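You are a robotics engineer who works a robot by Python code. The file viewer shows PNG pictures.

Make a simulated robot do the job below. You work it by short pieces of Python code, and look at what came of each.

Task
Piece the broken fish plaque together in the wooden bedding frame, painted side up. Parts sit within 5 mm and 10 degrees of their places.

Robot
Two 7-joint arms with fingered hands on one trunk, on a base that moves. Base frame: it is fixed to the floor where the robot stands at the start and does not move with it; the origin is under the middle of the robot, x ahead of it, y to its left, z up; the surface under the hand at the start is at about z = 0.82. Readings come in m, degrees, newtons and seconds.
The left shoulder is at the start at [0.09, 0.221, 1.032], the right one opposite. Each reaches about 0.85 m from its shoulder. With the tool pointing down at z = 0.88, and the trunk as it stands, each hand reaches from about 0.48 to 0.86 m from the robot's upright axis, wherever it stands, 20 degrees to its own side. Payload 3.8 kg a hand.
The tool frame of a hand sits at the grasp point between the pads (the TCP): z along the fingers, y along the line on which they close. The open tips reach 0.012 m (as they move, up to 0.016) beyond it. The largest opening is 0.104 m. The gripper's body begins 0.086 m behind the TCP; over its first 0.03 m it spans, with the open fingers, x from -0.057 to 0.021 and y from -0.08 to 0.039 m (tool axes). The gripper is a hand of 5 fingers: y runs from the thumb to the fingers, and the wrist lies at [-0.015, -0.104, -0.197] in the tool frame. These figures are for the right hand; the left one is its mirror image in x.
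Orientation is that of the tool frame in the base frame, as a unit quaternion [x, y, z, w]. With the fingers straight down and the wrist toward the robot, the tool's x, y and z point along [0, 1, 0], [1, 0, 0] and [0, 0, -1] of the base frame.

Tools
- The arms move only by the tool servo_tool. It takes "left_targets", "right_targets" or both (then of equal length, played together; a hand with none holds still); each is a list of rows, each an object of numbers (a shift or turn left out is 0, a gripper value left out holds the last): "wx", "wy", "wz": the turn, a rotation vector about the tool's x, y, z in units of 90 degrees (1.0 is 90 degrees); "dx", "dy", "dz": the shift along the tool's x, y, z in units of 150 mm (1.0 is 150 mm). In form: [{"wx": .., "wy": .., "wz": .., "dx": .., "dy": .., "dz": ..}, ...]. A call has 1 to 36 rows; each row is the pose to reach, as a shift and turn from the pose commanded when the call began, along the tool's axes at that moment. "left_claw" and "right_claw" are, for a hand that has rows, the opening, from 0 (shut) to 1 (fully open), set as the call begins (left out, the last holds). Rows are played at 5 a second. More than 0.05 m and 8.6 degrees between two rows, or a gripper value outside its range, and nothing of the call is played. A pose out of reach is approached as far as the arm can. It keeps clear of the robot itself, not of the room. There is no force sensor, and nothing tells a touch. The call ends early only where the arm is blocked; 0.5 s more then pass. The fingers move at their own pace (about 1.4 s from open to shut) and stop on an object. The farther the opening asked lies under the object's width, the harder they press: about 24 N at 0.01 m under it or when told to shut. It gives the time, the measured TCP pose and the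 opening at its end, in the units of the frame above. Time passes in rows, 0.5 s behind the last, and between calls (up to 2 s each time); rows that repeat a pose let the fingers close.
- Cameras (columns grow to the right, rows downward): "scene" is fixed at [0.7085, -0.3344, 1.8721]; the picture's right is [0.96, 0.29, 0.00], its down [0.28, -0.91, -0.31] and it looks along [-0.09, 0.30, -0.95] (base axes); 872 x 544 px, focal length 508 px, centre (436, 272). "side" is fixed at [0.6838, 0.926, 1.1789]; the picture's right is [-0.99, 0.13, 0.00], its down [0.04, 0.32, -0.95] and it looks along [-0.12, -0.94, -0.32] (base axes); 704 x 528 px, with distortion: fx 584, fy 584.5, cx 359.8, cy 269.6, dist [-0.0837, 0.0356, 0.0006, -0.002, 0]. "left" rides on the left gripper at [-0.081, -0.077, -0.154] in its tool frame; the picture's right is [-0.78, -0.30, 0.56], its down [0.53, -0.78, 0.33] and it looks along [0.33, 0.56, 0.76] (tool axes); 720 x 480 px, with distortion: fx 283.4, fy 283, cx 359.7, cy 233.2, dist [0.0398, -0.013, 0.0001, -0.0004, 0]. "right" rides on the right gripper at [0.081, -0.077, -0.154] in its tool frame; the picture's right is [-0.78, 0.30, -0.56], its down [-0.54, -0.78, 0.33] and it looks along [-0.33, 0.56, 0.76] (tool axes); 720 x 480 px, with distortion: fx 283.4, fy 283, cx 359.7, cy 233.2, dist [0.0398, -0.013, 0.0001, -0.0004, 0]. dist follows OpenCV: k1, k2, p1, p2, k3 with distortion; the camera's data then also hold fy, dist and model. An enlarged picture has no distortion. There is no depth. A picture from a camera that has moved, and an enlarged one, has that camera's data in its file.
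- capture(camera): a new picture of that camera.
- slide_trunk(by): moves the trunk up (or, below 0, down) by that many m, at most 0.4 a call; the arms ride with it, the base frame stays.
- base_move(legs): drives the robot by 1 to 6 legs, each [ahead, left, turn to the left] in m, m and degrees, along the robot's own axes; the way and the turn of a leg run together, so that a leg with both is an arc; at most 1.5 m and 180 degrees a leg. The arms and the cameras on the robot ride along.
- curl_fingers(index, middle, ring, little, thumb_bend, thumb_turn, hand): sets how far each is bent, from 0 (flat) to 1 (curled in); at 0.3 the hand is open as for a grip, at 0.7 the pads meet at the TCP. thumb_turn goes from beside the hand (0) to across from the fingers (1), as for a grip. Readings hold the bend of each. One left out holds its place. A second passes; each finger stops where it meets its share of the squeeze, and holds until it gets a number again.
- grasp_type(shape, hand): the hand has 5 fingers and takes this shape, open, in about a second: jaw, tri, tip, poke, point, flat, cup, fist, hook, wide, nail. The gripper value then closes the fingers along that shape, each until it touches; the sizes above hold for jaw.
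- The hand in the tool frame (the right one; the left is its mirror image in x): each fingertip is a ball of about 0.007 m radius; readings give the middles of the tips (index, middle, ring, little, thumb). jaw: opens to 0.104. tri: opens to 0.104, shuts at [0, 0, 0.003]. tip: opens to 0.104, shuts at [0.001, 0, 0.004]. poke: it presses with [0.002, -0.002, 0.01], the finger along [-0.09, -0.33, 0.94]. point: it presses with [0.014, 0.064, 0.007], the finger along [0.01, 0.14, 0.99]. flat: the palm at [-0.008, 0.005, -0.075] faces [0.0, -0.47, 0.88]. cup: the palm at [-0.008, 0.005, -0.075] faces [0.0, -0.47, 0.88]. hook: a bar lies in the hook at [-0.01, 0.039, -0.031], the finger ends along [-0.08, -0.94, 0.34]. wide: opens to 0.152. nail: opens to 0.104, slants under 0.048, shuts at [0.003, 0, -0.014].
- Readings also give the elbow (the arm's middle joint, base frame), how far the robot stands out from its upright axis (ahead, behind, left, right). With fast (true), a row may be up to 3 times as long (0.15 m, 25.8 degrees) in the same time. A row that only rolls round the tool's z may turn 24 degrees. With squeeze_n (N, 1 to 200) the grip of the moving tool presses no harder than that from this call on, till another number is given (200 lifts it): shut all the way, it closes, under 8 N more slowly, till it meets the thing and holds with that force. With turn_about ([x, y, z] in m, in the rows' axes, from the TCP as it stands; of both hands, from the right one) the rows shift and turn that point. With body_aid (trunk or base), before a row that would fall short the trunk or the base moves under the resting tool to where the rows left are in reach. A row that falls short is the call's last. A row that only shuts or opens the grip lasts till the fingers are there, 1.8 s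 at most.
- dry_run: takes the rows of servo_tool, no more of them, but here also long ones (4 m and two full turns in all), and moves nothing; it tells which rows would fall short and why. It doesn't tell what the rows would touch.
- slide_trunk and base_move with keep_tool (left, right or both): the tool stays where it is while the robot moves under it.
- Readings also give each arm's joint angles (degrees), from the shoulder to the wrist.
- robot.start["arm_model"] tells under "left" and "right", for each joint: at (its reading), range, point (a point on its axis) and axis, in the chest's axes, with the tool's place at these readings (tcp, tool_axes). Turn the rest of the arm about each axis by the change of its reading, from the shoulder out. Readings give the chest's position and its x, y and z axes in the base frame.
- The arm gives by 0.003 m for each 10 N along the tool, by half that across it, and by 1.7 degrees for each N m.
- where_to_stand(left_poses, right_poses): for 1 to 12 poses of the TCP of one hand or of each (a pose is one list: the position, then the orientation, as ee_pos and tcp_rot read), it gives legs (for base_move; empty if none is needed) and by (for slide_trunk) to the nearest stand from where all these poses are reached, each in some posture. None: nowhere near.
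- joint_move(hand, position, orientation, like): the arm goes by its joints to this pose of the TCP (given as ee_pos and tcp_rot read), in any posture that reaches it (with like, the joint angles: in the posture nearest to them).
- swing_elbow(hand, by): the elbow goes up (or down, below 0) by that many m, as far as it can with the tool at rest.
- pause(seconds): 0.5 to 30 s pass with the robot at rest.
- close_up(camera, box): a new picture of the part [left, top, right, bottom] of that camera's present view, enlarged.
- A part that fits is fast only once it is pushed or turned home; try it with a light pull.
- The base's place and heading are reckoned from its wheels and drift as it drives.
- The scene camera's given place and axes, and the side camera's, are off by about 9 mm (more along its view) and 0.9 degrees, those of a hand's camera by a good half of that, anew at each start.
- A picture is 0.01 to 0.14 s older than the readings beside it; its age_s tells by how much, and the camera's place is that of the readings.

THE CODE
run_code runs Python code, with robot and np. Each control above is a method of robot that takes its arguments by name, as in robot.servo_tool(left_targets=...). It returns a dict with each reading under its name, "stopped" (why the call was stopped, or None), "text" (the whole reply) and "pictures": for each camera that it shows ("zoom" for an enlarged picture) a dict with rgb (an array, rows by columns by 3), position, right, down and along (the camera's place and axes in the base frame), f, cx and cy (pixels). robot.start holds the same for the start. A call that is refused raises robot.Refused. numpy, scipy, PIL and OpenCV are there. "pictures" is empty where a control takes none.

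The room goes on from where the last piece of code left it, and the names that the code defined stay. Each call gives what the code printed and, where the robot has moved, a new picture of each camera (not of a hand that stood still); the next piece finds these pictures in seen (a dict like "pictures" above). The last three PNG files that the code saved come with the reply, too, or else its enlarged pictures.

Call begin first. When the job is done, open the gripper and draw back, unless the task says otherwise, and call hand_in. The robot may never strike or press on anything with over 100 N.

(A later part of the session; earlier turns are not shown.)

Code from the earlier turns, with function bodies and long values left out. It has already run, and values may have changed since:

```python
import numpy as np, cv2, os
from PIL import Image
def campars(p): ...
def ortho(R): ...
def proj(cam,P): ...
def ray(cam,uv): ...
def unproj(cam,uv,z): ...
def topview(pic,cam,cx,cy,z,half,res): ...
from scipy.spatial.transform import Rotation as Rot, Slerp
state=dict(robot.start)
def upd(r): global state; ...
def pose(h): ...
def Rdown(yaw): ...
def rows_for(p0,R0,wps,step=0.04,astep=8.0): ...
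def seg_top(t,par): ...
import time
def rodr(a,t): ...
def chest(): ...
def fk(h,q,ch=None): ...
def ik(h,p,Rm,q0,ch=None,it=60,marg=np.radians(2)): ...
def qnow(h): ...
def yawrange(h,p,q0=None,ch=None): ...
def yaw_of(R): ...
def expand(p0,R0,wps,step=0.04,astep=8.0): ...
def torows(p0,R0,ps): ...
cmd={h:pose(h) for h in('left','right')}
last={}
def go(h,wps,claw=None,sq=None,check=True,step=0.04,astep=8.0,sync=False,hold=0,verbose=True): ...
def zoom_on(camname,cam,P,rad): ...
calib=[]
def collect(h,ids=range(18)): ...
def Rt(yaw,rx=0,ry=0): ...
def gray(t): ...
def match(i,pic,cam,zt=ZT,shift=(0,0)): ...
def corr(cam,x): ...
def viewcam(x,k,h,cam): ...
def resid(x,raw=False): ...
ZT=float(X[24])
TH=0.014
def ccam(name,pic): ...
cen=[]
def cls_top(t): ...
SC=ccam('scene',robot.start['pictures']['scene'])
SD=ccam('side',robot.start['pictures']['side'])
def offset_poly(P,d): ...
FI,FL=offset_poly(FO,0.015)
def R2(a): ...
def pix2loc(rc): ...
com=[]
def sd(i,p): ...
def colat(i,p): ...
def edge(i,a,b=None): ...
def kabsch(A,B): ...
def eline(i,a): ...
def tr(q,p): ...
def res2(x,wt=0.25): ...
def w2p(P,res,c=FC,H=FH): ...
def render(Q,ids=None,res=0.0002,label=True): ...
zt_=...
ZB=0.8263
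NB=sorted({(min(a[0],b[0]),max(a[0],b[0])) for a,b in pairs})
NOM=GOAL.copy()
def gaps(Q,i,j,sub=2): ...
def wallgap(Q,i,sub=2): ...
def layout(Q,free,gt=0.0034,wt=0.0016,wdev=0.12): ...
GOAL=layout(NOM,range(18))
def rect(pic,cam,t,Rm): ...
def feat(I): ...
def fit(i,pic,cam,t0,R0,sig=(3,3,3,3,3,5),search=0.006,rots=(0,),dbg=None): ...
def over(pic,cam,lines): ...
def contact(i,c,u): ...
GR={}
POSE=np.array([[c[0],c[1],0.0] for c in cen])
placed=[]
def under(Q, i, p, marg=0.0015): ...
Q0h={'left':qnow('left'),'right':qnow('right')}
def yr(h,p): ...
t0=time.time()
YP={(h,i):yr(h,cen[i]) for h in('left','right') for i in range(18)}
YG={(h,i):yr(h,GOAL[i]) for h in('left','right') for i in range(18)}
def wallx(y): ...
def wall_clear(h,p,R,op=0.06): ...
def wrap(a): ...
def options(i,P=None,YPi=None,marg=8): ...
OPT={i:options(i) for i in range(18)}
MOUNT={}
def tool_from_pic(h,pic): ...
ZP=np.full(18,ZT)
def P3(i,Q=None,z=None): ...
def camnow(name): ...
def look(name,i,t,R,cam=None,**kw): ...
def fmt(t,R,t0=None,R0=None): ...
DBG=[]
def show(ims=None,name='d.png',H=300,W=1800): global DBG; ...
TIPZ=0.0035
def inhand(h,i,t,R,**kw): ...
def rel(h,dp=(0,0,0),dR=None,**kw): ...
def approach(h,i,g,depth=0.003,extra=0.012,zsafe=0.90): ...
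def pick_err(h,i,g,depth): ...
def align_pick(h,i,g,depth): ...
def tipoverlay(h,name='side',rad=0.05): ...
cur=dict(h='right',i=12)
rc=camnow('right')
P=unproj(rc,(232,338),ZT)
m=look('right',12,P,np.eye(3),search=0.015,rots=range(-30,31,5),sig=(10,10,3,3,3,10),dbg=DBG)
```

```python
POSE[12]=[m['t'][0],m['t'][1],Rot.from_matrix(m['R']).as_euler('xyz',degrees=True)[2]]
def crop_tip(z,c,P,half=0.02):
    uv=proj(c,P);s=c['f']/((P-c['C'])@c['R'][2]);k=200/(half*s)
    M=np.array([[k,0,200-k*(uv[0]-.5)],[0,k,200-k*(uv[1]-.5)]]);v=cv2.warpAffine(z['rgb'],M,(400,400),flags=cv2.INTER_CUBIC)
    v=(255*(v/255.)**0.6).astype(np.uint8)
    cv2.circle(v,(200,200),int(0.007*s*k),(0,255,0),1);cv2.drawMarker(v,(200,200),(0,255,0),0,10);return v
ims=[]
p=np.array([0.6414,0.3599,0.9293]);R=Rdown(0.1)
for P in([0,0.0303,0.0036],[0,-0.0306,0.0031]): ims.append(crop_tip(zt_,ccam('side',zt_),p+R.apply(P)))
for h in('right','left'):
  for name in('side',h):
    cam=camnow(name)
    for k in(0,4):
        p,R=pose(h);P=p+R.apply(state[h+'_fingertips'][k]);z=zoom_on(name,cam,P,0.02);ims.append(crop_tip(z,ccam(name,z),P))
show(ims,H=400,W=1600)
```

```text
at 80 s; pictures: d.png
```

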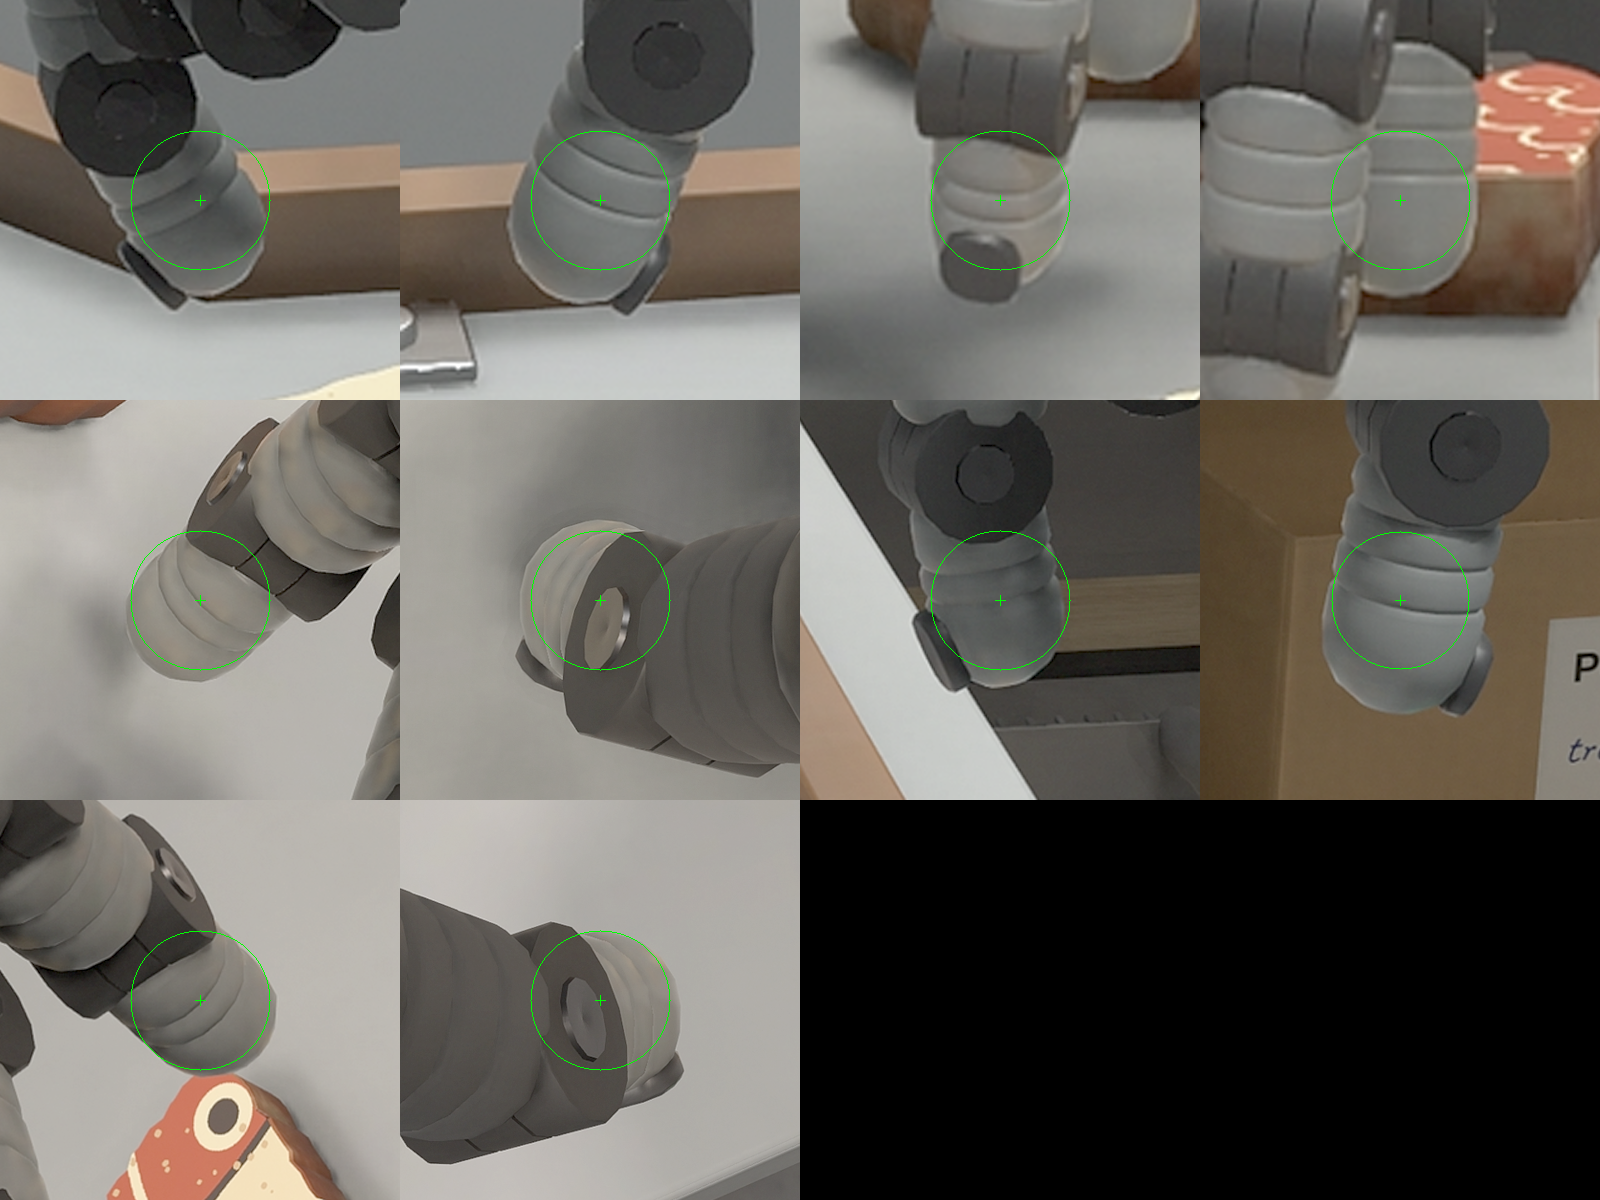

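```python
TIPZ=0.006;LOW=0.014
def refresh(ids,verbose=True,name='scene'):
    for i in ids:
        mm=look(name,i,*P3(i),sig=(3,3,0.01,0.01,0.01,5),rots=(-6,0,6))
        if mm is None or mm['cc']<0.97 or mm['vis']<0.5: print(i,'not seen',None if mm is None else (round(mm['cc'],2),round(mm['vis'],2)));continue
        new=np.array([mm['t'][0],mm['t'][1],Rot.from_matrix(mm['R']).as_euler('xyz',degrees=True)[2]]);d=new-POSE[i];d[2]=wrap(d[2]);POSE[i]=new
        if verbose and(np.hypot(d[0],d[1])>0.0003 or abs(d[2])>0.3):print(i,'moved',np.round(d*[1000,1000,1],2))
def finger_room(i,g,extra=0.012):
    u=(g['a']-g['b']);u/=np.linalg.norm(u);out=1
    for p in(g['a']+u*(extra/2+0.002),g['b']-u*(extra/2+0.002)):
        P=tr(POSE[i],p)
        for j in range(18):
            if j!=i:out=min(out,sd(j,((P-POSE[j][:2])@R2(POSE[j][2]))[None])[0]-0.009)
        if ZP[i]<0.837: out=min(out,-min(P@n-d+0.015 for n,d in FL)-0.009)
    return out
HOV=0.02
def approach(h,i,g,depth=0.003,extra=0.012,zsafe=0.90):
    c=(g['a']+g['b'])/2;yp=wrap(g['phi']+POSE[i][2]);xy=tr(POSE[i],c);z=ZP[i]-depth+TIPZ
    fr=finger_room(i,g,extra);print('finger room mm %.0f'%(fr*1000));assert fr>0.001
    cl=min(1,(g['w']+extra)/0.104)
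    p,R=cmd[h];wps=[]
    if p[2]<zsafe-0.002:wps.append((np.r_[p[:2],zsafe],R,0.02))
    y0=yaw_of(R)
    if abs(yp-y0)>150:wps.append((np.r_[(p[:2]+xy)/2,zsafe],Rdown((y0+yp)/2)))
    wps+=[(np.r_[xy,zsafe],Rdown(yp)),(np.r_[xy,zsafe],Rdown(yp)),(np.r_[xy,z+HOV],Rdown(yp),0.012)]
    go(h,wps,claw=cl,hold=1,verbose=False)
    return align_pick(h,i,g,depth)
def align_pick(h,i,g,depth):
    d,er,m=pick_err(h,i,g,depth)
    assert m['cc']>0.9 and np.hypot(d[0],d[1])<0.005 and abs(d[2]+HOV)<0.005
    p,R=cmd[h];R2_=Rot.from_rotvec(np.clip(er,-2,2)*[0.5,0.5,1],degrees=True)*R
    go(h,[(p+[d[0],d[1],0],R2_),(p+d,R2_,0.006)],hold=1,verbose=False)
    d,er,m=pick_err(h,i,g,depth)
    if np.abs(d).max()>0.0006 and np.abs(d).max()<0.004 and m['cc']>0.9:
        rel(h,d,hold=1,verbose=False);d,er,m=pick_err(h,i,g,depth)
    return m
DBG=[]
m=approach('right',12,cur['g'],depth=0.003)
print(state['right_fingertips'],state['right_gripper_width'],state['right_ee_pos'])
show([tipoverlay('right','side'),tipoverlay('right','right',0.06)],H=400)
```

```text
finger room mm 34
 pick: cc 0.994 vis 1.00 to go mm [ -5.4  -1.3 -21.4] deg [ 0.3 -0.  -0.5] | shard d mm [-4.34 -3.7   0.17] deg [-0.02 -0.16 -0.29]
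Traceback (most recent call last):
  File "code29", line 39, in <module>
    m=approach('right',12,cur['g'],depth=0.003)
  File "code29", line 28, in approach
    return align_pick(h,i,g,depth)
  File "code29", line 31, in align_pick
    assert m['cc']>0.9 and np.hypot(d[0],d[1])<0.005 and abs(d[2]+HOV)<0.005
           ^^^^^^^^^^^^^^^^^^^^^^^^^^^^^^^^^^^^^^^^^^^^^^^^^^^^^^^^^^^^^^^^^
AssertionError
at 82 s; pictures: scene, right, side, 341_zoom.png
```

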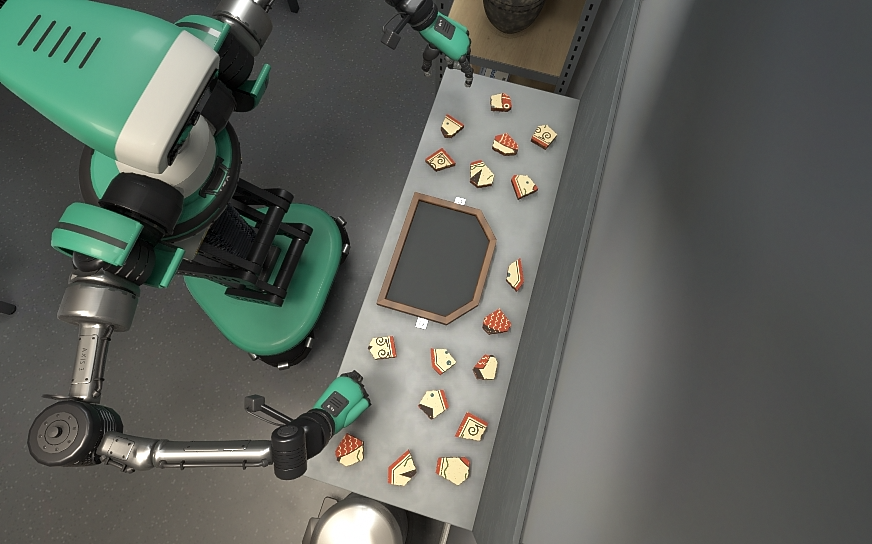

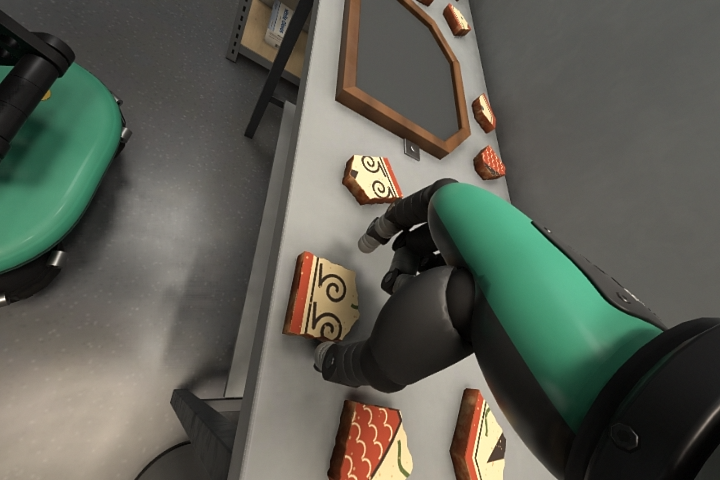

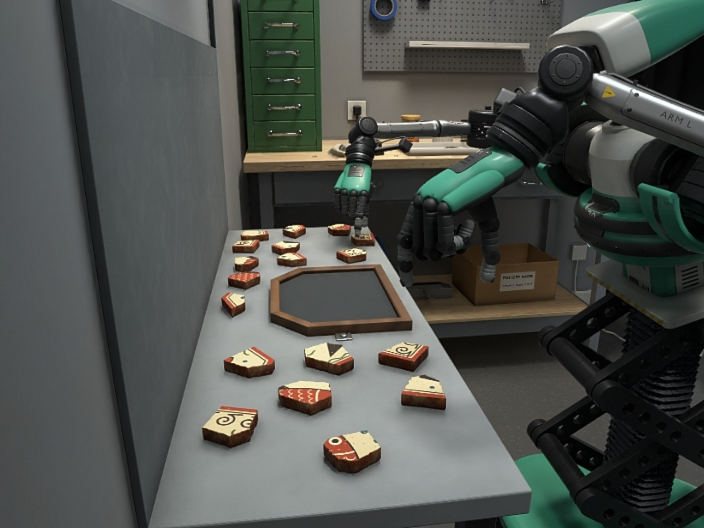

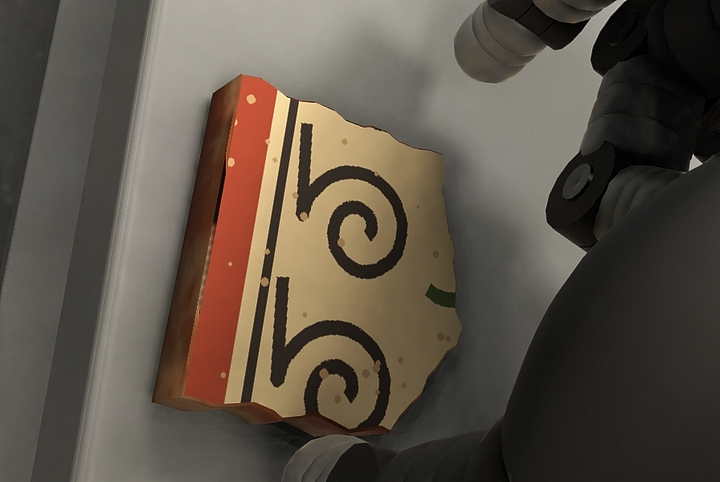

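```python
refresh([12],name='right');a=POSE[12].copy()
upd(robot.pause(seconds=0.5));refresh([12],name='right');print(a,POSE[12])
m=align_pick('right',12,cur['g'],0.003)
print(state['right_fingertips'],state['right_gripper_width'],state['right_ee_pos'])
show([tipoverlay('right','side'),tipoverlay('right','right',0.06)],H=400)
```

```text
12 moved [-4.27 -3.65 -0.28]
[ 0.51637598 -0.32332064 -3.4971618 ] [ 0.51643118 -0.32344823 -3.51576067]
 pick: cc 0.994 vis 1.00 to go mm [ -5.2  -1.3 -21.8] deg [ 0.3  0.  -0.4] | shard d mm [ 0.11  0.06 -0.21] deg [ 0.   -0.14  0.01]
Traceback (most recent call last):
  File "code30", line 4, in <module>
    m=align_pick('right',12,cur['g'],0.003)
  File "code29", line 31, in align_pick
    assert m['cc']>0.9 and np.hypot(d[0],d[1])<0.005 and abs(d[2]+HOV)<0.005
           ^^^^^^^^^^^^^^^^^^^^^^^^^^^^^^^^^^^^^^^^^^^^^^^^^^^^^^^^^^^^^^^^^
AssertionError
at 83 s; pictures: scene, side, 344_zoom.png, 347_zoom.png, 349_zoom.png
```

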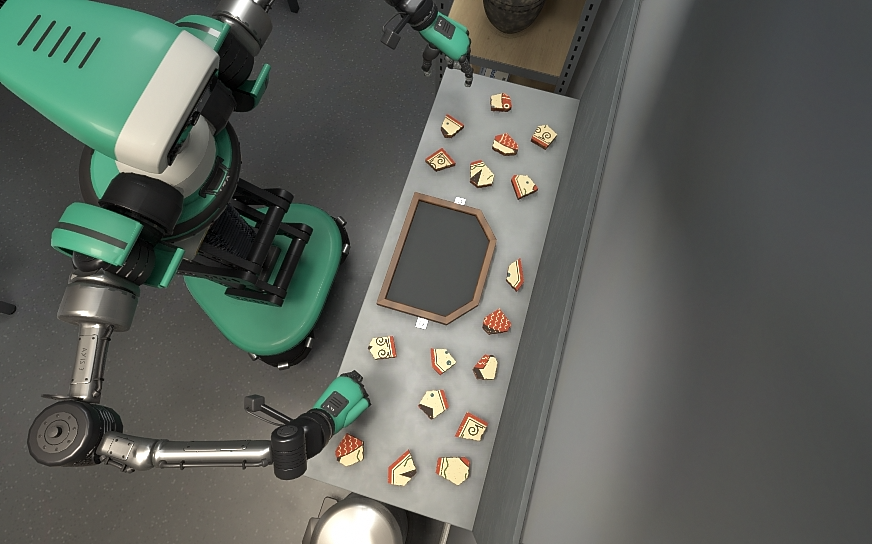

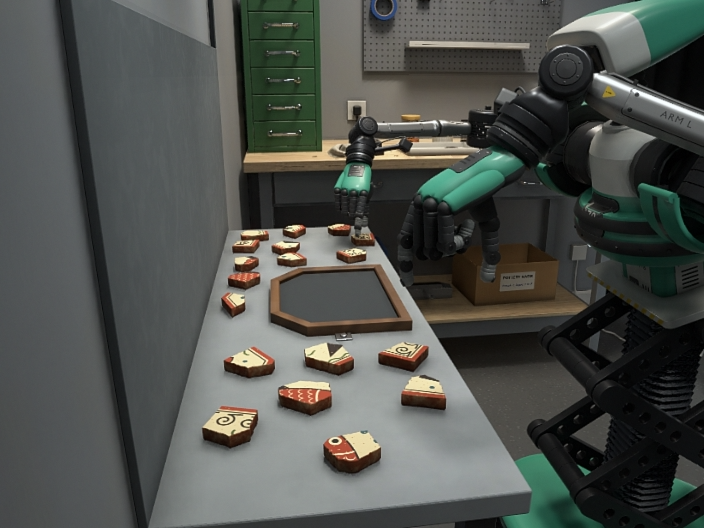

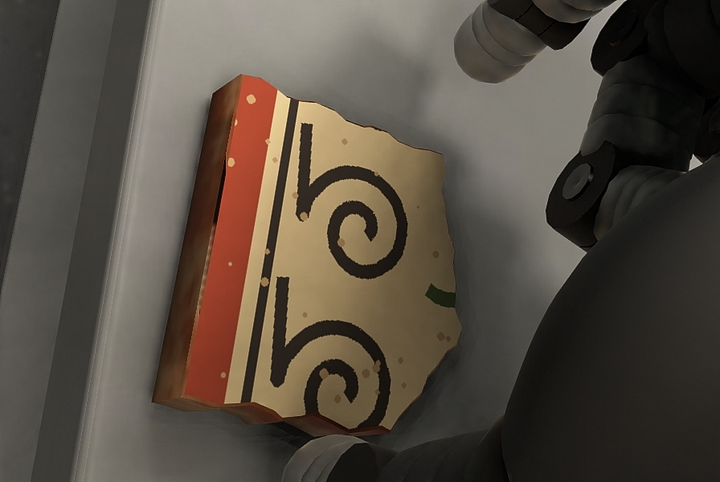

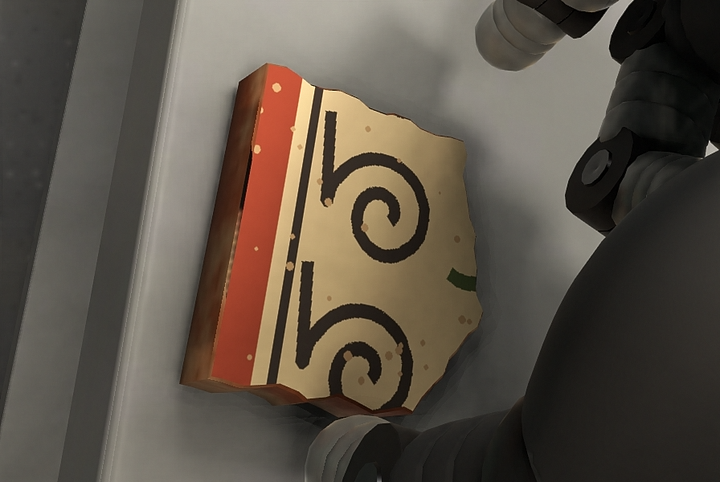

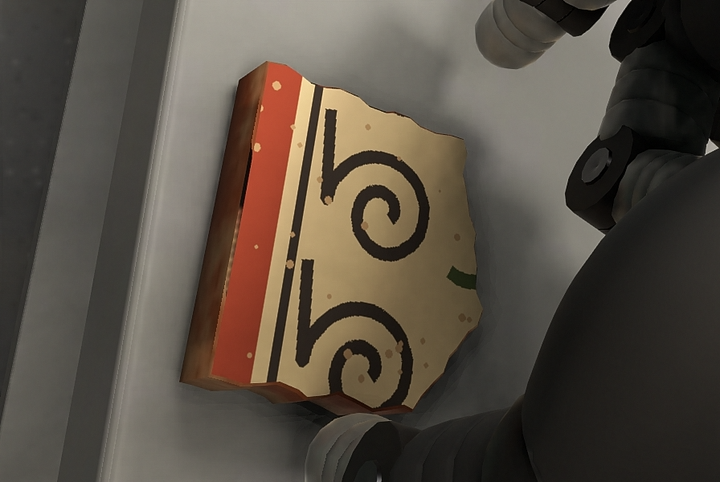

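```python
def align_pick(h,i,g,depth):
    d,er,m=pick_err(h,i,g,depth)
    assert m['cc']>0.9 and np.hypot(d[0],d[1])<0.008 and abs(d[2]+HOV)<0.005
    p,R=cmd[h];R2_=Rot.from_rotvec(np.clip(er,-3,3)*[0.5,0.5,1],degrees=True)*R
    go(h,[(p+[d[0],d[1],0],R2_),(p+[d[0],d[1],0],R2_),(p+d,R2_,0.006)],hold=1,verbose=False)
    d,er,m=pick_err(h,i,g,depth)
    if np.abs(d).max()>0.0006 and np.abs(d).max()<0.004 and m['cc']>0.9:
        rel(h,d,hold=1,verbose=False);d,er,m=pick_err(h,i,g,depth)
    assert np.abs(d).max()<0.002
    return m
HELD={}
def held_now(h,i,verbose=True,dbg=None,**kw):
    p,R=pose(h);tt,tR=HELD[h]
    m=inhand(h,i,p+R.apply(tt),R.as_matrix()@tR,dbg=dbg,**kw)
    if verbose: print(' held: cc %.3f vis %.2f'%(m['cc'],m['vis']),'change in tool',fmt(m['tt'],m['tR'],tt,tR),'| base',fmt(m['t'],m['R']),'w',state[h+'_gripper_width'],'tips',state[h+'_fingertips'][0],state[h+'_fingertips'][4])
    HELD[h]=(m['tt'],m['tR']);return m
def grab(h,i,m,sq=6,lift=0.03):
    HELD[h]=(m['tt'],m['tR'])
    go(h,[cmd[h]],claw=0,sq=sq,check=False,hold=2,verbose=False)
    held_now(h,i,sig=(4,4,3,5,5,8),rots=(-8,-4,0,4,8))
    p,R=cmd[h];go(h,[(p+[0,0,0.008],R,0.004),(p+[0,0,lift],R,0.012)],hold=1,verbose=False)
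    return held_now(h,i,dbg=DBG,sig=(4,4,4,8,8,8))
try:
    m=align_pick('right',12,cur['g'],0.003)
    DBG=[]
    m=grab('right',12,m)
finally:
    show(DBG+[tipoverlay('right','side')],H=400)
```

```text
pick: cc 0.994 vis 1.00 to go mm [ -5.2  -1.3 -21.8] deg [ 0.3  0.  -0.4] | shard d mm [ 0.11  0.06 -0.21] deg [ 0.   -0.14  0.  ]
 pick: cc 0.990 vis 0.99 to go mm [-0.4 -0.7  0.7] deg [ 0.2 -0.1  0.1] | shard d mm [-0.49 -0.99  0.24] deg [ 0.01  0.07 -0.01]
 pick: cc 0.991 vis 0.99 to go mm [ 0.1  0.3 -0. ] deg [0.2 0.  0. ] | shard d mm [-0.62 -0.17 -0.01] deg [ 0.02 -0.03 -0.05]
 held: cc 0.987 vis 0.99 change in tool d mm [-0.18 -1.33 -0.45] deg [-0.2  -0.53  1.85] | base [ 515.6 -325.1  834.4] rot [ 0.1 -0.6 -5.4] w 0.0481 tips [-0.0001, 0.0303, 0.0042] [-0.0004, -0.0326, 0.0031]
 held: cc 0.986 vis 0.99 change in tool d mm [ 0.03  0.   -0.06] deg [0.06 0.03 0.01] | base [ 514.7 -324.6  865.1] rot [-0.  -0.7 -5.4] w 0.0481 tips [-0.0001, 0.0303, 0.0042] [-0.0004, -0.0326, 0.0031]
at 88 s; pictures: scene, right, side, d.png
```

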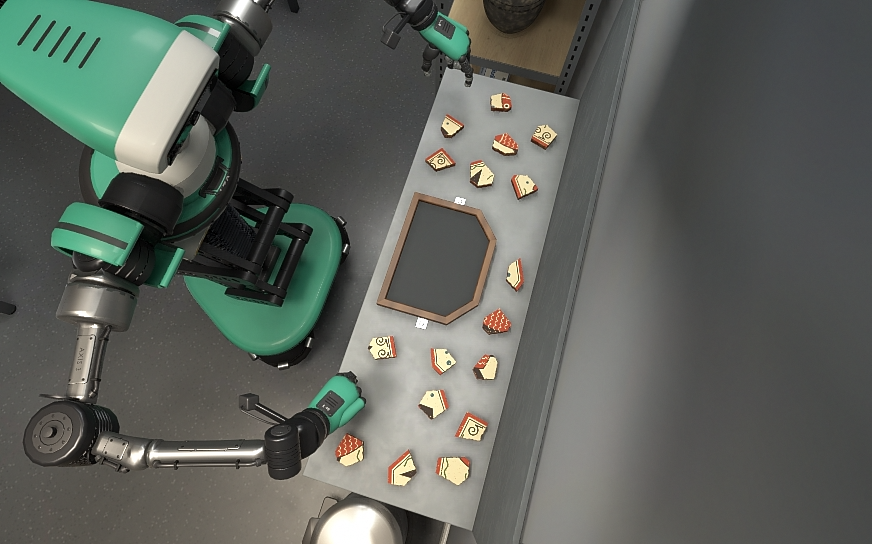

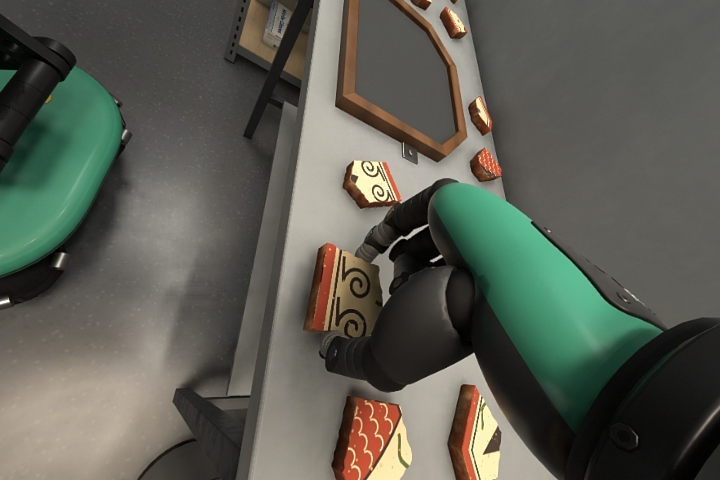

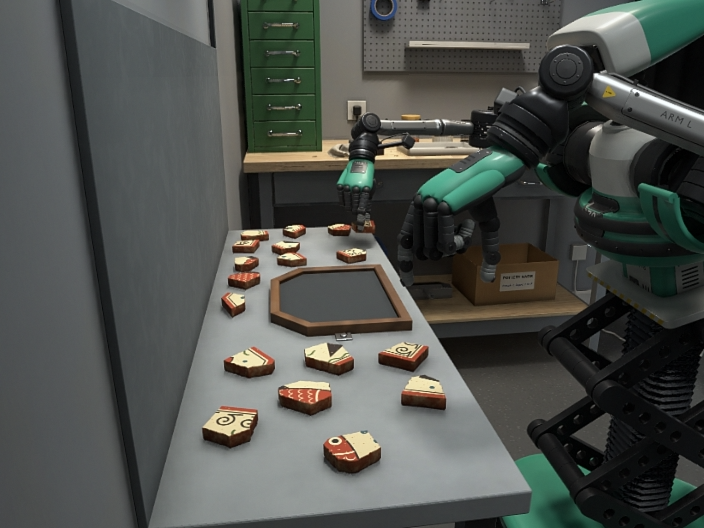

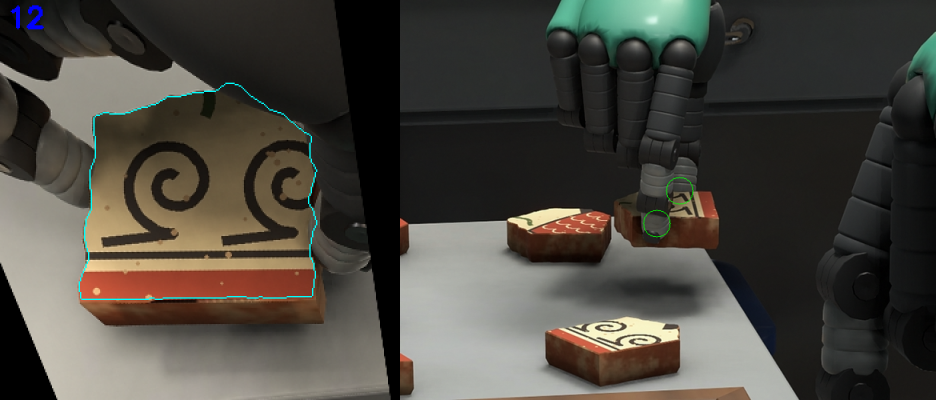

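```python
def skew(v): return np.array([[0,-v[2],v[1]],[v[2],0,-v[0]],[-v[1],v[0],0]])
def soften(H,st,sr):
    C=np.linalg.inv(H+np.diag([1e2]*3+[1e-1]*3))+np.diag([st**2]*3+[np.radians(sr)**2]*3);return np.linalg.inv(C)
def dvec(m,t,R): return np.r_[m['t']-t,Rot.from_matrix(m['R']@R.T).as_rotvec()]
def visible_marks(h,i,cam,n):
    p,R=pose(h);L=[]
    for j in range(18):
        if j==i:continue
        t=P3(j)[0];q=cam['R']@(t-cam['C'])
        if q[2]<0.08:continue
        uv=proj(cam,t);u=uv[0] if h=='right' else 720-uv[0]
        if not(30<u<690 and 25<uv[1]<455):continue
        if u>365 and uv[1]>180+max(0,(u-450))*0.55:continue
        d=np.linalg.norm(t-cam['C'])
        if d<0.42:L.append((np.linalg.norm(t-p),j))
    return [j for _,j in sorted(L)[:n]]
def locate(h,i,nmarks=3,ext=('scene','side'),verbose=True,dbg=None):
    cam=camnow(h);m=held_now(h,i,verbose=False,dbg=dbg,cam=cam,sig=(3,3,3,4,4,4),search=0.004)
    t,R=m['t'],m['R'];pt=m['tool'][0]
    A=np.zeros((12,12));b=np.zeros(12)
    def add(J,y,W):
        nonlocal A,b;A+=J.T@W@J;b+=J.T@W@y
    def K(P):
        M=np.eye(6);M[:3,3:]=-skew(P-pt);return M
    add(np.hstack([np.zeros((6,6)),np.eye(6)]),np.zeros(6),np.diag(1/np.array([.0007]*3+[.002]*3)**2))
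    add(np.hstack([np.eye(6),-K(t)]),np.zeros(6),soften(m['H'],4e-5,0.04))
    s='hand cc%.3f'%m['cc'];used=[]
    for j in visible_marks(h,i,cam,nmarks+2):
        if len(used)>=nmarks:break
        tj,Rj=P3(j);mj=look(h,j,tj,Rj,cam=cam,sig=(2,2,2,1,1,2),search=0.003)
        if mj is None or mj['cc']<0.96 or mj['vis']<0.35:continue
        y=-dvec(mj,tj,Rj)
        if np.abs(y[:3]).max()>0.0035: s+=' !%d off %s'%(j,np.round(y[:3]*1e3,1));continue
        used.append((j,np.hstack([np.zeros((6,6)),K(tj)]),y,soften(mj['H'],8e-5,0.12)));add(*used[-1][1:])
    for name in ext:
        ms=look(name,i,t,R,sig=(2,2,2,1.5,1.5,2),search=0.003,dbg=dbg)
        if ms is None or ms['cc']<0.95 or ms['vis']<0.3:continue
        used.append((name,np.hstack([np.eye(6),np.zeros((6,6))]),dvec(ms,t,R),soften(ms['H'],8e-5 if name=='scene' else 2.5e-4,0.15 if name=='scene' else 0.4)));add(*used[-1][1:])
    x=np.linalg.solve(A,b);C=np.linalg.inv(A)
    tw=t+x[:3];Rw=Rot.from_rotvec(x[3:6]).as_matrix()@R
    for n,J,y,W in used:
        r=J@x-y;s+=' %s:%.1f'%(n,np.sqrt(r@W@r))
    G=GOAL[i];e=Rot.from_matrix(Rw@Rot.from_euler('z',G[2],degrees=True).as_matrix().T).as_rotvec(degrees=True)
    if verbose: print(' at: dx %.2f dy %.2f h %.2f | tilt %.1f %.1f yaw %.2f | sd'%((tw[0]-G[0])*1e3,(tw[1]-G[1])*1e3,(tw[2]-ZB-TH)*1e3,*e),np.round(np.sqrt(np.diag(C))[:3]*1e3,2),'k',np.round(x[6:9]*1e3,1),s)
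    return dict(t=tw,R=Rw,tool=pt+x[6:9],sd=np.sqrt(np.diag(C)),m=m,e=e)
def move_held(h,L,xy,yaw,hgt,st=0.004,tilt=1.0,pre=True):
    """put the held shard (now at L) to xy,yaw, hgt above the bed"""
    Rg=Rot.from_euler('z',yaw,degrees=True).as_matrix();rv=Rot.from_matrix(Rg@L['R'].T).as_rotvec()*[tilt,tilt,1];dR=Rot.from_rotvec(rv)
    tg=np.r_[xy,ZB+TH+hgt];dp=tg+dR.apply(L['tool']-L['t'])-L['tool'];p,R=cmd[h]
    wps=[(p+dp,dR*R,st)]
    if pre and dp[2]<-0.003:wps=[(p+[dp[0],dp[1],0],dR*R,st)]*2+wps
    go(h,wps,hold=1,verbose=False,check=False)
def carry(h,i,Q=None,hgt=0.020,zc=0.885):
    Q=GOAL[i] if Q is None else Q;tt,tR=HELD[h]
    Rg=Rot.from_matrix(Rot.from_euler('z',Q[2],degrees=True).as_matrix()@tR.T);pg=np.r_[Q[:2],ZB+TH+hgt]-Rg.apply(tt)
    p,R=cmd[h];y0,y1=yaw_of(R),yaw_of(Rg);zc=max(zc,pg[2])
    wps=[(np.r_[p[:2],zc],R,0.02)] if p[2]<zc-0.002 else []
    wps+=[(np.r_[(p[:2]+pg[:2])/2,zc],Rdown((y0+y1)/2),0.025),(np.r_[pg[:2],zc],Rg,0.025),(pg,Rg,0.008)]
    go(h,wps,hold=2,astep=7,verbose=False)
try:
    carry('right',12)
    L=locate('right',12,dbg=DBG)
    move_held('right',L,GOAL[12][:2],GOAL[12][2],0.012)
    L=locate('right',12)
    move_held('right',L,GOAL[12][:2],GOAL[12][2],0.010)
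    L=locate('right',12)
finally: show()
```

```text
at: dx -0.61 dy -1.72 h 19.56 | tilt -0.0 -0.6 yaw 0.12 | sd [0.2  0.17 0.21] k [1.2 1.4 0.1] hand cc0.978 4:0.7 5:0.7 side:1.1
 at: dx 0.20 dy 0.16 h 13.59 | tilt 0.1 0.5 yaw 0.03 | sd [0.2  0.17 0.21] k [-0.2  0.6  2.2] hand cc0.979 4:0.6 5:0.2 side:1.4
 at: dx 0.03 dy 0.22 h 9.98 | tilt -0.1 -0.2 yaw 0.10 | sd [0.2  0.17 0.21] k [0.1 0.6 0.6] hand cc0.979 4:0.7 5:0.9 side:1.1
at 95 s; pictures: scene, right, side, d.png
```

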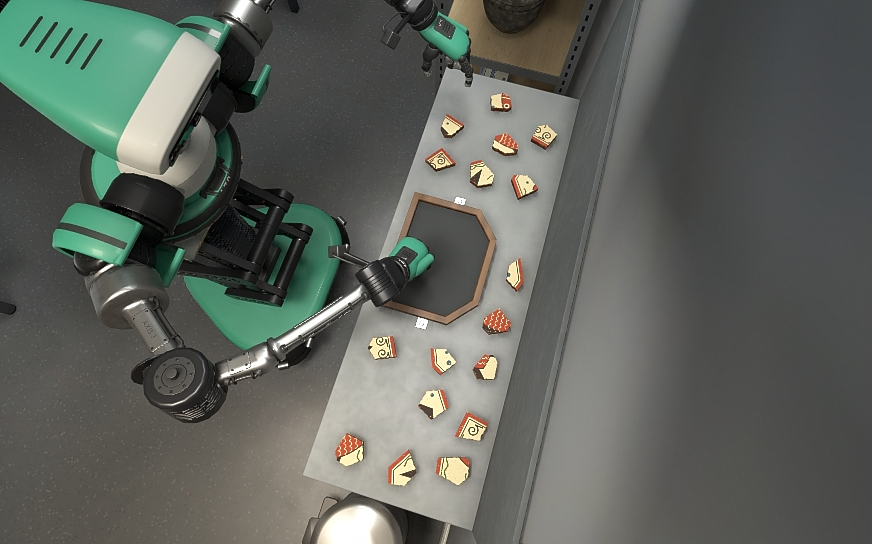

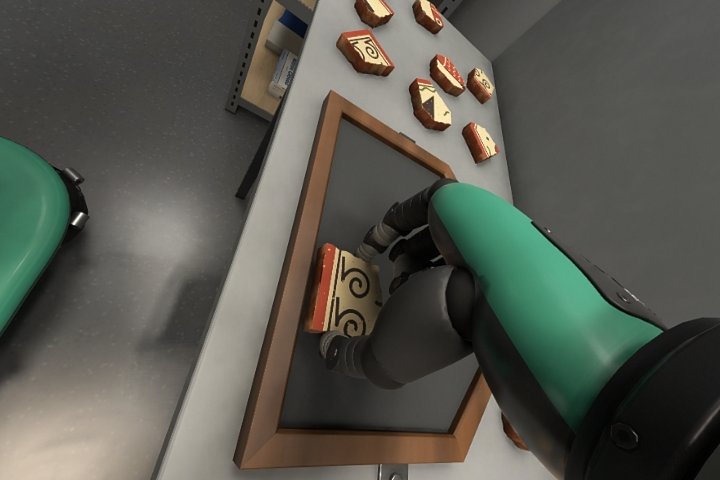

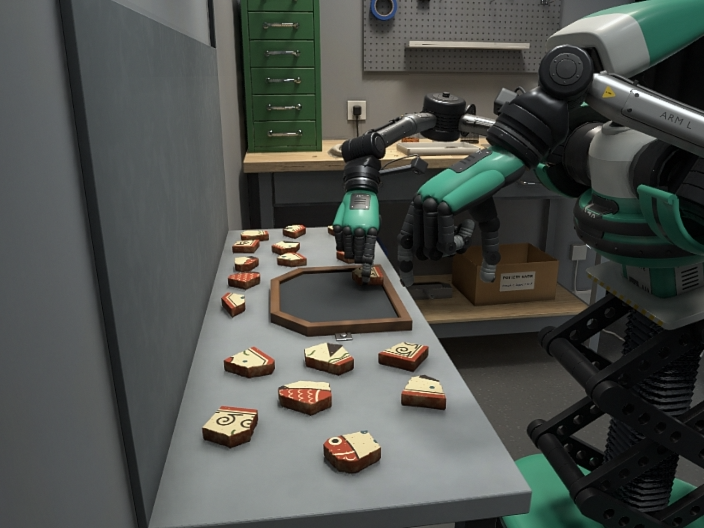

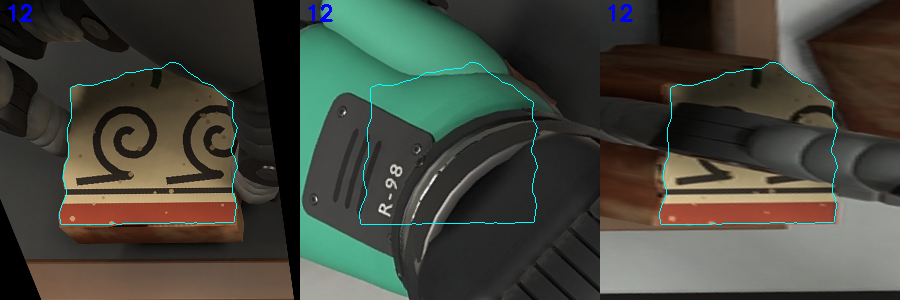

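```python
def release(h,i,L,opn=0.010,lift=0.03):
    w=state[h+'_gripper_width']
    go(h,[cmd[h]],claw=min(1,(w+0.004+opn)/0.104),check=False,hold=2,verbose=False)
    POSE[i]=[L['t'][0],L['t'][1],Rot.from_matrix(L['R']).as_euler('xyz',degrees=True)[2]];ZP[i]=ZB+TH
    p,R=cmd[h];go(h,[(p+[0,0,0.012],R,0.004),(p+[0,0,lift],R,0.015)],hold=1,verbose=False)
def status(ids=None):
    for i in(placed if ids is None else ids):
        d=POSE[i]-GOAL[i];n=POSE[i]-NOM[i];c=tr(POSE[i],com[i])-tr(NOM[i],com[i])
        gs={j:round(float(gaps(POSE,i,j).min()*1000),1) for j in placed if(min(i,j),max(i,j)) in NB}
        print(' #%d goal %.2f %.2f %.2f | nominal %.1f mm %.1f deg | wall %.1f'%(i,d[0]*1e3,d[1]*1e3,wrap(d[2]),np.linalg.norm(c)*1e3,wrap(n[2]),wallgap(POSE,i).min()*1e3),gs)
PARK={'right':(np.array([0.50,-0.30,0.94]),Rdown(0)),'left':(np.array([0.50,0.36,0.96]),Rdown(0))}
def park(h):
    p,R=cmd[h];wps=[(np.r_[p[:2],0.90],R,0.02)] if p[2]<0.895 else []
    go(h,wps+[PARK[h]],verbose=False)
try:
    move_held('right',L,GOAL[12][:2],GOAL[12][2],0.004,st=0.003,tilt=0.5)
    L=locate('right',12)
    move_held('right',L,GOAL[12][:2],GOAL[12][2],-0.0005,st=0.002,tilt=0.5)
    L=locate('right',12)
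    assert L['t'][2]<ZB+TH+0.002
    release('right',12,L);placed.append(12);status()
    park('right')
    for name in('scene','side'):
        mm=look(name,12,*P3(12),dbg=DBG);print(name,fmt(mm['t'],mm['R'],*P3(12)),mm['cc'])
    refresh([12]);status()
finally: show()
```

```text
at: dx -0.01 dy 0.02 h 3.23 | tilt -0.1 0.2 yaw 0.00 | sd [0.2  0.17 0.21] k [1.7 0.6 0.8] hand cc0.978 4:1.2 5:0.5 side:2.3
 at: dx 0.01 dy 0.07 h 1.87 | tilt 0.1 -0.0 yaw -0.07 | sd [0.2  0.17 0.21] k [-0.4  1.1  0.6] hand cc0.980 4:1.0 5:0.4 side:1.0
 #12 goal 0.01 0.07 -0.07 | nominal 1.7 mm 0.1 deg | wall 0.9 {}
scene d mm [-0.02  0.    1.95] deg [-0.01  0.1  -0.1 ] 0.9991993474212582
side d mm [-0.12  0.19  2.1 ] deg [-0.    0.02 -0.11] 0.9970447547459685
12 moved [-0.33  0.58 -0.09]
 #12 goal -0.32 0.65 -0.16 | nominal 1.9 mm 0.0 deg | wall 0.5 {}
at 104 s; pictures: scene, right, side, d.png
```

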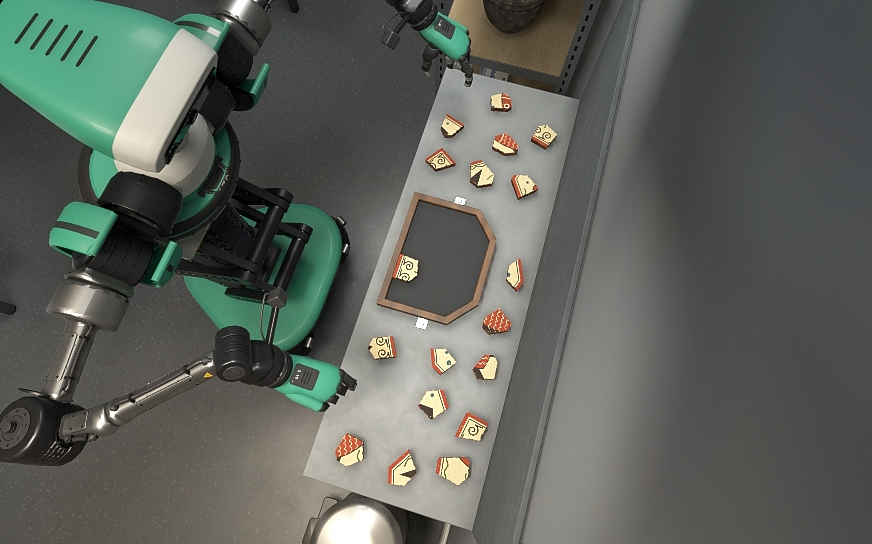

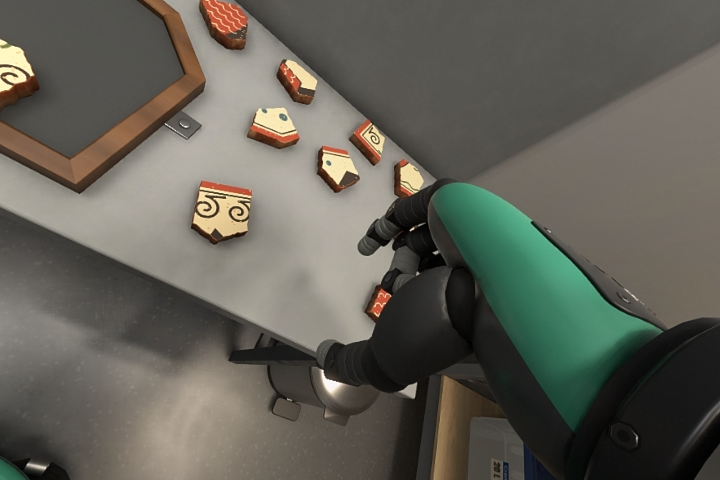

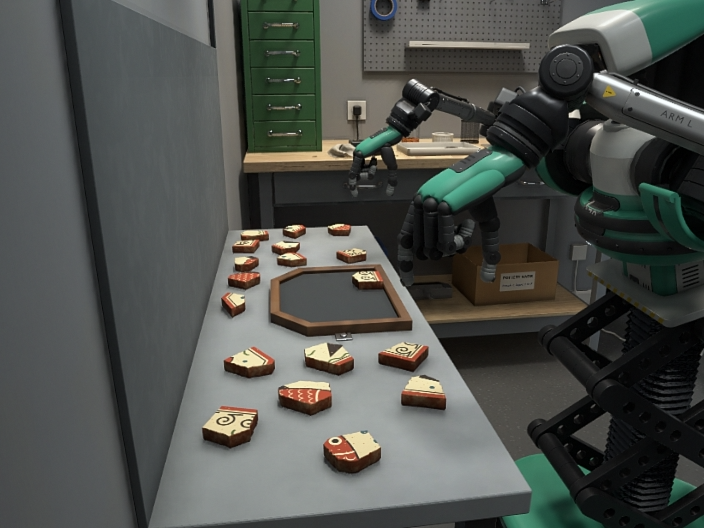

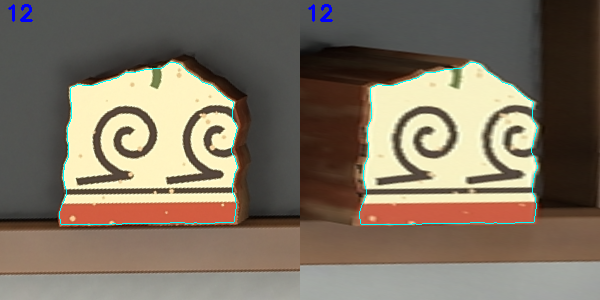

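```python
TH=0.016;ZP[12]=ZB+TH;refresh([12]);status()
HAND={i:('left' if i<=7 else 'right') for i in range(18)}
def place_opts(i,h,marg=8):
    out=[]
    for g in GR[i]:
        yg=wrap(g['phi']+GOAL[i][2]);rg=YG[h,i]
        if not(rg[0]+marg<=yg<=rg[1]-marg) or abs(yg)>110:continue
        if 'u' not in g:g['u']=set(under(GOAL,i,g['a'])+under(GOAL,i,g['b']))
        if wall_clear(h,np.r_[tr(GOAL[i],(g['a']+g['b'])/2),0.84],Rdown(yg),g['w']+0.012)<0.01:continue
        out.append(dict(g,h=h,yg=yg,tc=g['cost']+10+max(0,abs(yg)-80)*0.15,re=True))
    return out
ALL={}
for i in range(18):
    if i in placed:continue
    b={}
    for g in OPT[i]+place_opts(i,HAND[i]):
        k=sum(1<<j for j in g['u'] if j!='F')
        if k not in b or g['tc']<b[k]['tc']:b[k]=g
    ALL[i]=b
S=np.arange(1<<18);CST={}
for i in ALL: CST[i]=np.min([g['tc']+25*((S&k)>0) for k,g in ALL[i].items()],axis=0)
pc_=np.array([bin(s).count('1') for s in S]);V=np.full(1<<18,1e9);V[-1]=0;A_=np.zeros(1<<18,int)
for n in range(17,0,-1):
    s=S[pc_==n]
    for i in ALL:
        ok=s[(s>>i)&1==0];v=CST[i][ok]+V[ok|(1<<i)];bt=v<V[ok]-1e-9;V[ok[bt]]=v[bt];A_[ok[bt]]=i
s=1<<12;PLAN=[]
while s!=(1<<18)-1:
    i=int(A_[s]);k,g=min(ALL[i].items(),key=lambda kg:kg[1]['tc']+25*((s&kg[0])>0));PLAN.append((i,g))
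    print(i,g['h'],g['u'],'phi',g['phi'],'regrip' if g.get('re') else 'yp %.0f wc %.0f'%(g['yp'],g['wc']*1e3),'yg %.0f w%.0f a%.0f o%.0f'%(g['yg'],g['w']*1e3,g['ang'],g['off']*1e3),'OVER' if s&k else '');s|=1<<i
ims=[]
for op in(0.045,0.06,0.075,0.09):
    go('left',[cmd['left']],claw=op/0.104,check=False,verbose=False,hold=1)
    p,R=pose('left');z=zoom_on('side',SD,p+R.apply([0,0.04,-0.03]),0.06);c=ccam('side',z)
    yy,zz=np.meshgrid(0.08-np.arange(280)*0.00025,-0.1+np.arange(480)*0.00025);P=p+R.apply(np.c_[np.full(yy.size,-0.005),yy.ravel(),zz.ravel()])
    uv=(proj(c,P)-.5).reshape(480,280,2).astype(np.float32);v=cv2.remap(z['rgb'],uv[...,0],uv[...,1],cv2.INTER_LINEAR);v=(255*(v/255.)**0.6).astype(np.uint8)
    for y in(0.07,0.06,0.05,0.04):v[:,int(round((0.08-y)/0.00025))]=(0,255,0)
    ims.append(v)
show(ims,H=480)
```

```text
12 moved [ 0.32 -0.59 -0.01]
 #12 goal -0.00 0.06 -0.17 | nominal 1.8 mm -0.0 deg | wall 0.8 {}
2 left {9, 4} phi -15 yp -15 wc 9 yg -87 w46 a9 o0 
4 left {17, 'F'} phi -42 yp -42 wc 217 yg -6 w43 a9 o0 
6 left {0, 'F'} phi 39 yp 39 wc 32 yg -84 w44 a14 o0 
7 left {0, 'F'} phi 15 regrip yg 35 w32 a14 o0 
10 right {16, 1, 'F'} phi -78 yp -78 wc 45 yg 39 w52 a18 o0 
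13 right {0, 8, 'F'} phi 27 yp 27 wc 81 yg -8 w58 a18 o0 
0 left {8, 13, 6} phi 93 yp 93 wc 64 yg -80 w44 a12 o-1 OVER
8 right {3, 1, 11} phi -138 regrip yg -46 w53 a11 o0 
1 left {11, 'F'} phi 87 yp 87 wc 170 yg 18 w49 a19 o0 
14 right {5, 'F'} phi -96 regrip yg 6 w46 a15 o1 
5 left {'F', 15} phi 120 yp 120 wc 37 yg -94 w63 a12 o0 
15 right {9, 11} phi 81 yp 81 wc 206 yg -34 w52 a6 o3 
9 right {3, 'F'} phi -141 regrip yg 11 w51 a15 o0 
16 right {11, 'F'} phi -36 yp -36 wc 109 yg 86 w45 a8 o0 
11 right {16, 8, 15} phi -72 regrip yg -81 w49 a12 o0 OVER
17 right {3, 'F'} phi -180 regrip yg 83 w63 a10 o0 
3 left {8, 2} phi 63 yp 63 wc 74 yg -27 w45 a13 o0 OVER
at 108 s; pictures: scene, left, side, d.png
```

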